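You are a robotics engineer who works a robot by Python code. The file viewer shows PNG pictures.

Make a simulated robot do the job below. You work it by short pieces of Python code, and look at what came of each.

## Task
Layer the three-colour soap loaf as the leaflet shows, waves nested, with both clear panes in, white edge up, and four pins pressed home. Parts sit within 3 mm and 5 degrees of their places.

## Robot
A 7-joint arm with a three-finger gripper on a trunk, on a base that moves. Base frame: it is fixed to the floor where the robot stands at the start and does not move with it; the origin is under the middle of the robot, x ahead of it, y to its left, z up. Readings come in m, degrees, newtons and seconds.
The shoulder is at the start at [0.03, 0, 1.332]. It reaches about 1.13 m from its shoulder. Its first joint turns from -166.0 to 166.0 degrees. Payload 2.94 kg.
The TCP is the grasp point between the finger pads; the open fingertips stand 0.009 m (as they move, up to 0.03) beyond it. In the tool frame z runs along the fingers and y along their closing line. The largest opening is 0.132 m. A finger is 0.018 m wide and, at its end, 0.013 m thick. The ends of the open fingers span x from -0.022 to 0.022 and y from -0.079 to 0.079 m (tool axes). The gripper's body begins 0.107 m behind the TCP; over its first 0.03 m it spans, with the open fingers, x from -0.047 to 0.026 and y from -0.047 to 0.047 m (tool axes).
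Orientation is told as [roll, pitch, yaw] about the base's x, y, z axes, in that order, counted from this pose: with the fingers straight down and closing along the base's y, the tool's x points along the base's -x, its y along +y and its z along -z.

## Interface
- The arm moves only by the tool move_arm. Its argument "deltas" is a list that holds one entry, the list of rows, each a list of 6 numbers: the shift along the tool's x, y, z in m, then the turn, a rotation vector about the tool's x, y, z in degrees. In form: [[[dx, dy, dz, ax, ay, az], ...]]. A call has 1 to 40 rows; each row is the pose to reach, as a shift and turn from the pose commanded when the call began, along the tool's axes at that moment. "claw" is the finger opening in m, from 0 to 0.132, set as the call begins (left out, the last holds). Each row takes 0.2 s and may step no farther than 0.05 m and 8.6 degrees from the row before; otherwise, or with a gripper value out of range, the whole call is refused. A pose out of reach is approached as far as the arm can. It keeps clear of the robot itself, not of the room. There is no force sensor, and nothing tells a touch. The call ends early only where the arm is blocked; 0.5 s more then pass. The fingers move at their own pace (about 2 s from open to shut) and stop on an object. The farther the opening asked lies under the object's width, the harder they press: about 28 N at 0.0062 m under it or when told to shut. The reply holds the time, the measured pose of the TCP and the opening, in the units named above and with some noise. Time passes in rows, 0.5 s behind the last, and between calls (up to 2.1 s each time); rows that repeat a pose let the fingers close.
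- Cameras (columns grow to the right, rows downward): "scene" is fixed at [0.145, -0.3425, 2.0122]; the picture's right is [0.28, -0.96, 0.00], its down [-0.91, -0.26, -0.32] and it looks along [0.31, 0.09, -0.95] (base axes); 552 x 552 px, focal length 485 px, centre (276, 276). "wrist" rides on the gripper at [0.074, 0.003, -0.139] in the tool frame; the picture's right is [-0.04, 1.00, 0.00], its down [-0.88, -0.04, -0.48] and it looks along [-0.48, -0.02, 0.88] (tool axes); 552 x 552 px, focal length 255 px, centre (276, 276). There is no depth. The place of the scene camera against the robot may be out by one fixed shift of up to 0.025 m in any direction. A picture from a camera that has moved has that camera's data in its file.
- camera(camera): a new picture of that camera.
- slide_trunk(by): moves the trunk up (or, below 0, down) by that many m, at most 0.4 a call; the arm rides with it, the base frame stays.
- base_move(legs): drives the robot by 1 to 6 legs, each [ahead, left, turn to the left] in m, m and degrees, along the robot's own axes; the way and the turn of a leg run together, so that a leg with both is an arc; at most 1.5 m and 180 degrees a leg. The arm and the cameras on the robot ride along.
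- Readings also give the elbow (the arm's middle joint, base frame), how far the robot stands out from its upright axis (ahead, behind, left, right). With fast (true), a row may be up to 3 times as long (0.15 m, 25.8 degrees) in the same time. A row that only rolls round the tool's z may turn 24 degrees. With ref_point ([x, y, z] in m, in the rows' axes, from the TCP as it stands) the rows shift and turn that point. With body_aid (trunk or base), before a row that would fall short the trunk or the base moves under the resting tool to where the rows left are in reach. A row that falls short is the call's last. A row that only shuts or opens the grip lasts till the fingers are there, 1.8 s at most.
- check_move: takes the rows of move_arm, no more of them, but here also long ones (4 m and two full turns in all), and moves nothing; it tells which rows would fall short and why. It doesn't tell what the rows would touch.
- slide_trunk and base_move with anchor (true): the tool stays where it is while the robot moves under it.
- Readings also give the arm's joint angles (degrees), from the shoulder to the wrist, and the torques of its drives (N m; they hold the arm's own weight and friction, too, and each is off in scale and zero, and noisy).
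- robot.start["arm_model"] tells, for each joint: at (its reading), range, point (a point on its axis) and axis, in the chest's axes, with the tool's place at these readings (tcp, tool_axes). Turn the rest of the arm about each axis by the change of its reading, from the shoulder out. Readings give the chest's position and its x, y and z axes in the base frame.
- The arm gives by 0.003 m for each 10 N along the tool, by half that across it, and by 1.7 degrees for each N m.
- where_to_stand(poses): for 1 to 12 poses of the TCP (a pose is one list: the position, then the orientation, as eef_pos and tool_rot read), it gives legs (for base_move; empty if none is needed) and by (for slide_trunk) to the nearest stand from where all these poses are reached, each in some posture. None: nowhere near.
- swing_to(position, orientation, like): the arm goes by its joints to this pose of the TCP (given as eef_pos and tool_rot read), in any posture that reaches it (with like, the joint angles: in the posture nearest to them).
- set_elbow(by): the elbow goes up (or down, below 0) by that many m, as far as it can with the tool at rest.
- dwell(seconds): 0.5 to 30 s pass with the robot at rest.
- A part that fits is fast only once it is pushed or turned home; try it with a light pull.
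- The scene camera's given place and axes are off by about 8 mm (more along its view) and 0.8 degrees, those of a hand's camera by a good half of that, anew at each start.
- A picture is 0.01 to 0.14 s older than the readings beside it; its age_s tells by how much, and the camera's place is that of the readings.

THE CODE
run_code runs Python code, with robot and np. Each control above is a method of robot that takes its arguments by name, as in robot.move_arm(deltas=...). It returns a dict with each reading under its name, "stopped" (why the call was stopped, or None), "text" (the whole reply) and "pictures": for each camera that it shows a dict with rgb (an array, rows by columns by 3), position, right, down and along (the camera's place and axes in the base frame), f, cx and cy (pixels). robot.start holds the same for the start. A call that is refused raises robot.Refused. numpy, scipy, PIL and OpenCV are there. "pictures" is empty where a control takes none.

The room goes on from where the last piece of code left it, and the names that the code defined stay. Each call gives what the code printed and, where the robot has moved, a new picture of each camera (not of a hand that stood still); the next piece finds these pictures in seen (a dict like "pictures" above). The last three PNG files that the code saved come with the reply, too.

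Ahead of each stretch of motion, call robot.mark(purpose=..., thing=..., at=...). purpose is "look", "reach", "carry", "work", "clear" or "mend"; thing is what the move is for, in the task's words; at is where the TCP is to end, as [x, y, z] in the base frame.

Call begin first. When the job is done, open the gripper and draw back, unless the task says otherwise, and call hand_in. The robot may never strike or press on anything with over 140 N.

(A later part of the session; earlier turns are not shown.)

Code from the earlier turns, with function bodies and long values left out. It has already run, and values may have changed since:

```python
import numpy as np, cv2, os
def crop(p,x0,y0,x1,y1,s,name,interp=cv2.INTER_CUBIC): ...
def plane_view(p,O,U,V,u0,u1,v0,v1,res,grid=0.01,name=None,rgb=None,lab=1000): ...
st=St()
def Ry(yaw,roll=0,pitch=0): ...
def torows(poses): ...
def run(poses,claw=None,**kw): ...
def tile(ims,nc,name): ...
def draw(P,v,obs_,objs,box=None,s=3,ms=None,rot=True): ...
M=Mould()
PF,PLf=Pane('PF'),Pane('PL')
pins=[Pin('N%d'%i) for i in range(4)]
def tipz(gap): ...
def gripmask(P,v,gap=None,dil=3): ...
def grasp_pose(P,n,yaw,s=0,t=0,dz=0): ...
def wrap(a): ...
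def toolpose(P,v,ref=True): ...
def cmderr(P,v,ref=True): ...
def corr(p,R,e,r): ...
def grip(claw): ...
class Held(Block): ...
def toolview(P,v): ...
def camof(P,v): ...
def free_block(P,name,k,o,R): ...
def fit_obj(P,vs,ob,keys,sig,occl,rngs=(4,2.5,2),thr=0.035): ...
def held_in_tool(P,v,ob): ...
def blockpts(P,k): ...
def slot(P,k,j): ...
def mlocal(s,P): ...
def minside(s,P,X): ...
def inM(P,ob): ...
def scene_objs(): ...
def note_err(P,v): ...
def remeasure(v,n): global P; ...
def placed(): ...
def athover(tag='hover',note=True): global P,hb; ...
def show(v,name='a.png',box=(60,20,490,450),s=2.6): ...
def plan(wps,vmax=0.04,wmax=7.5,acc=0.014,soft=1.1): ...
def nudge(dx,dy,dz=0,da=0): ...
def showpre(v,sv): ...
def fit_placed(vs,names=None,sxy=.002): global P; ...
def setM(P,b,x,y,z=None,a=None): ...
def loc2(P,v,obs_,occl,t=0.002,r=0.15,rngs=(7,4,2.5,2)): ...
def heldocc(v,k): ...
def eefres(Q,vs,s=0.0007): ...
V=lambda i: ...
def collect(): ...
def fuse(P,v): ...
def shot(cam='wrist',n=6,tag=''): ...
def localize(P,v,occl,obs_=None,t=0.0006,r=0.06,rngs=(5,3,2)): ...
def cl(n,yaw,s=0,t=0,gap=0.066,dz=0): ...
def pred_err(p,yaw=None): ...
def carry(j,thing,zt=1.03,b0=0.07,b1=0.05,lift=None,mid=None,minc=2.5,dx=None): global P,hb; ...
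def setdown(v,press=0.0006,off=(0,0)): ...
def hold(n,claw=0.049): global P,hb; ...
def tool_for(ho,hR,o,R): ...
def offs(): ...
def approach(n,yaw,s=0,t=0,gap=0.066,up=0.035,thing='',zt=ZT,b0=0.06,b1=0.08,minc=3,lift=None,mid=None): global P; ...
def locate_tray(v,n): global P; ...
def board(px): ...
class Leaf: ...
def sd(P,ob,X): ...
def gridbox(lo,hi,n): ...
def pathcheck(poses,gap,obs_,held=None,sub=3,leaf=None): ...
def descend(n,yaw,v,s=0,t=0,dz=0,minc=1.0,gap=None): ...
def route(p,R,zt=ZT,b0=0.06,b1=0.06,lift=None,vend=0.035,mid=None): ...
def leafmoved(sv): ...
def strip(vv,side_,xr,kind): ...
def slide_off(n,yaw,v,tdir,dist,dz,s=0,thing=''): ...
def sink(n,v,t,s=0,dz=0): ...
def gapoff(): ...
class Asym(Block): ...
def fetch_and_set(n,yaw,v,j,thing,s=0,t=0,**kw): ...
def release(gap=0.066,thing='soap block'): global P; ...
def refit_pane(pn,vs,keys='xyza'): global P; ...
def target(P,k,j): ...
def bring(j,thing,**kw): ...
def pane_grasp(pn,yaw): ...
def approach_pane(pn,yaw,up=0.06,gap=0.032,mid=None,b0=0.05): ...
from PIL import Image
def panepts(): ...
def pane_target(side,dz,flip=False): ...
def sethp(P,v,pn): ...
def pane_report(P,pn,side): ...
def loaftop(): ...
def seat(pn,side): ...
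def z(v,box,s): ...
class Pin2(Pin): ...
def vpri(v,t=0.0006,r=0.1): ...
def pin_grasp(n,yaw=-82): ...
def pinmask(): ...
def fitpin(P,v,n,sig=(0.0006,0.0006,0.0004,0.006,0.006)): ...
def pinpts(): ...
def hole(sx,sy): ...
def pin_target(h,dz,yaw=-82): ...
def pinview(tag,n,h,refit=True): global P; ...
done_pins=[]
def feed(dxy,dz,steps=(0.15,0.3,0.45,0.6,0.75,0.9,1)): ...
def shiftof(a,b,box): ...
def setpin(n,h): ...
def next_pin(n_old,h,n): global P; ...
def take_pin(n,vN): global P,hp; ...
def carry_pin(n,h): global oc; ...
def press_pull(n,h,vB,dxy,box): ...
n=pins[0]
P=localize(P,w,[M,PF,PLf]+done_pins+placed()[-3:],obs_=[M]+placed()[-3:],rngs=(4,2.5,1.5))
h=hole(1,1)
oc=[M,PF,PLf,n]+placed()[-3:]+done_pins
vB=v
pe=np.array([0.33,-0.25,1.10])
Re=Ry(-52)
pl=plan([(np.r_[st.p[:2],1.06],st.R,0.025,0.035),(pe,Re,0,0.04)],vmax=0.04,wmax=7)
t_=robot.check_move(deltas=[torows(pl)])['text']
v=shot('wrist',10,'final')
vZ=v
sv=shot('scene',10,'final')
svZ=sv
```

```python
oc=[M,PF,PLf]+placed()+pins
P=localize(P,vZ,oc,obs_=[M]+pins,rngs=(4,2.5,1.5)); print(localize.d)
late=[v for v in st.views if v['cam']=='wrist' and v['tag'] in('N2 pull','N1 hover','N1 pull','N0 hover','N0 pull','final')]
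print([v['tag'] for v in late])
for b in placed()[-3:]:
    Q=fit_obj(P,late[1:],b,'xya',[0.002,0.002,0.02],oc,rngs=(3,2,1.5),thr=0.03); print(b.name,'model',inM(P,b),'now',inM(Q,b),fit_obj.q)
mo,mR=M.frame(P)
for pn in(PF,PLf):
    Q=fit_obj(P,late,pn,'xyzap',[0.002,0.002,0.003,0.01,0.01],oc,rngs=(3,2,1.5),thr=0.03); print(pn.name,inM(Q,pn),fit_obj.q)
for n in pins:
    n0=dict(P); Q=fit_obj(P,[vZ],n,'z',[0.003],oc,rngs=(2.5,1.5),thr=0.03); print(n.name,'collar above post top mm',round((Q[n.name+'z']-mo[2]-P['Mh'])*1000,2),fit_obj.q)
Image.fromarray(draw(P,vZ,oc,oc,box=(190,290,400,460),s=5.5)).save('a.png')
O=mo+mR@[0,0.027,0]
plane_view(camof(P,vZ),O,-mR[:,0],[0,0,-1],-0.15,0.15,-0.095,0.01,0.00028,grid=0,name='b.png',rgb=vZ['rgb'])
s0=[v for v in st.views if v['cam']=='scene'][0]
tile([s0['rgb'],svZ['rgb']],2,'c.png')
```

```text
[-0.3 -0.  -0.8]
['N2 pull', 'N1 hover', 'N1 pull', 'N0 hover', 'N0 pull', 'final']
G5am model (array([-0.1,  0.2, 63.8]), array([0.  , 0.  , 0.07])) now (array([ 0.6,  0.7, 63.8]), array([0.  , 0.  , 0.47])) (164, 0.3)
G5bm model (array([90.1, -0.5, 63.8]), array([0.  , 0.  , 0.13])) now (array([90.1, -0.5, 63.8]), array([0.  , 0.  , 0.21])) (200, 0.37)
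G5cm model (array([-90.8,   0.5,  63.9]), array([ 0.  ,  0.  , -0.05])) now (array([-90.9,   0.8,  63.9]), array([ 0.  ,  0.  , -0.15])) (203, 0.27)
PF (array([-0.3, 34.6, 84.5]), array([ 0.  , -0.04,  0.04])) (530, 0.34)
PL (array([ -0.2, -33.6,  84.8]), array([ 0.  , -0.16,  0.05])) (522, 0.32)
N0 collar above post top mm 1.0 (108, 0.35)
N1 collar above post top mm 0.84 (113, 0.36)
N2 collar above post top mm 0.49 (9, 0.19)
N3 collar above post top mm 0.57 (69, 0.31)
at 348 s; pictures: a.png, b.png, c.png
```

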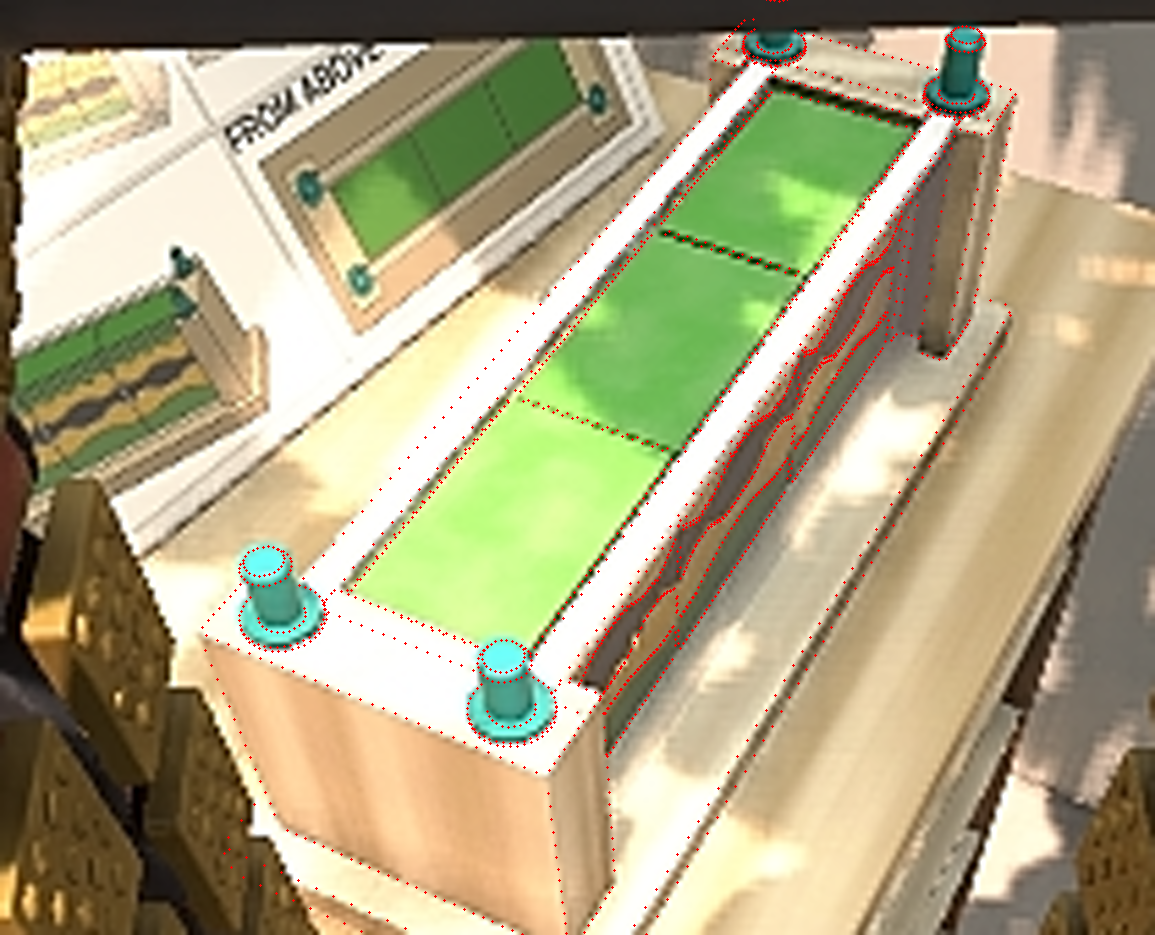

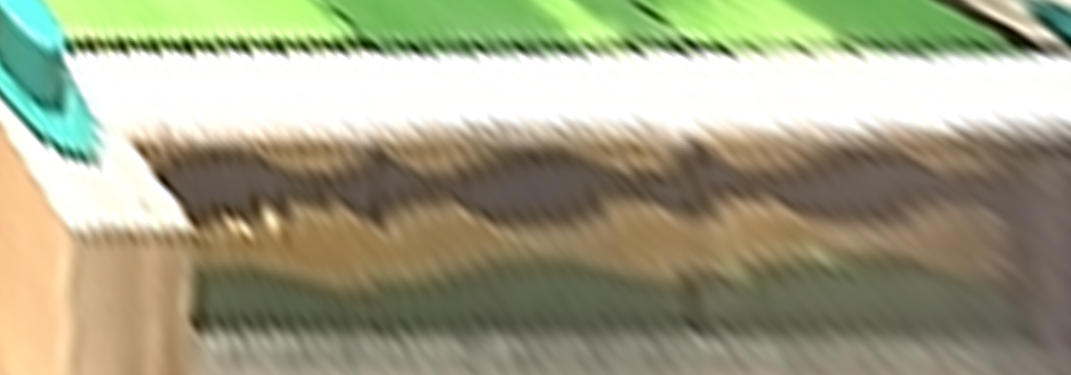

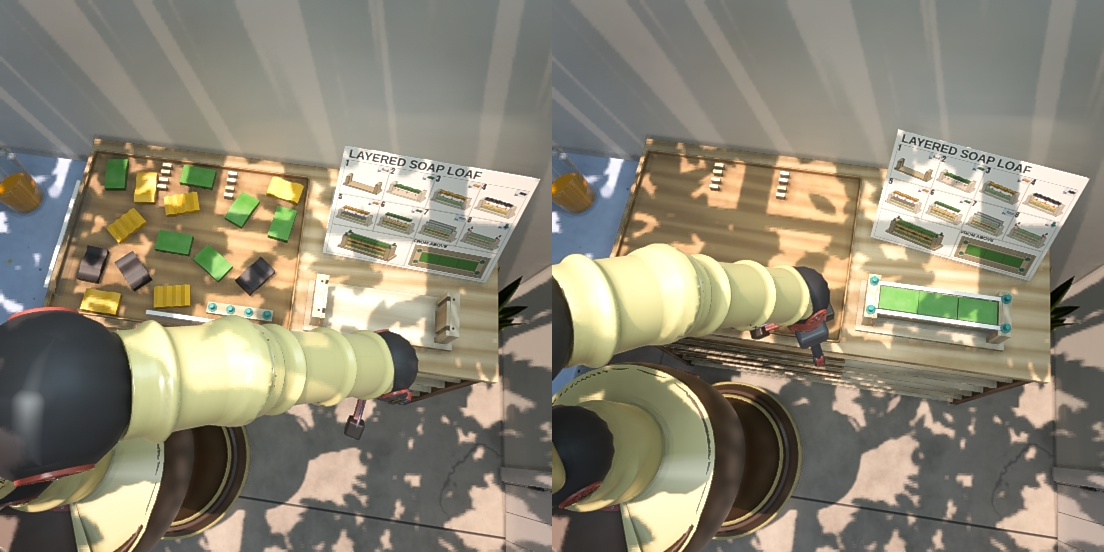

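Request:
hand_in()

```text
Handed in.
```

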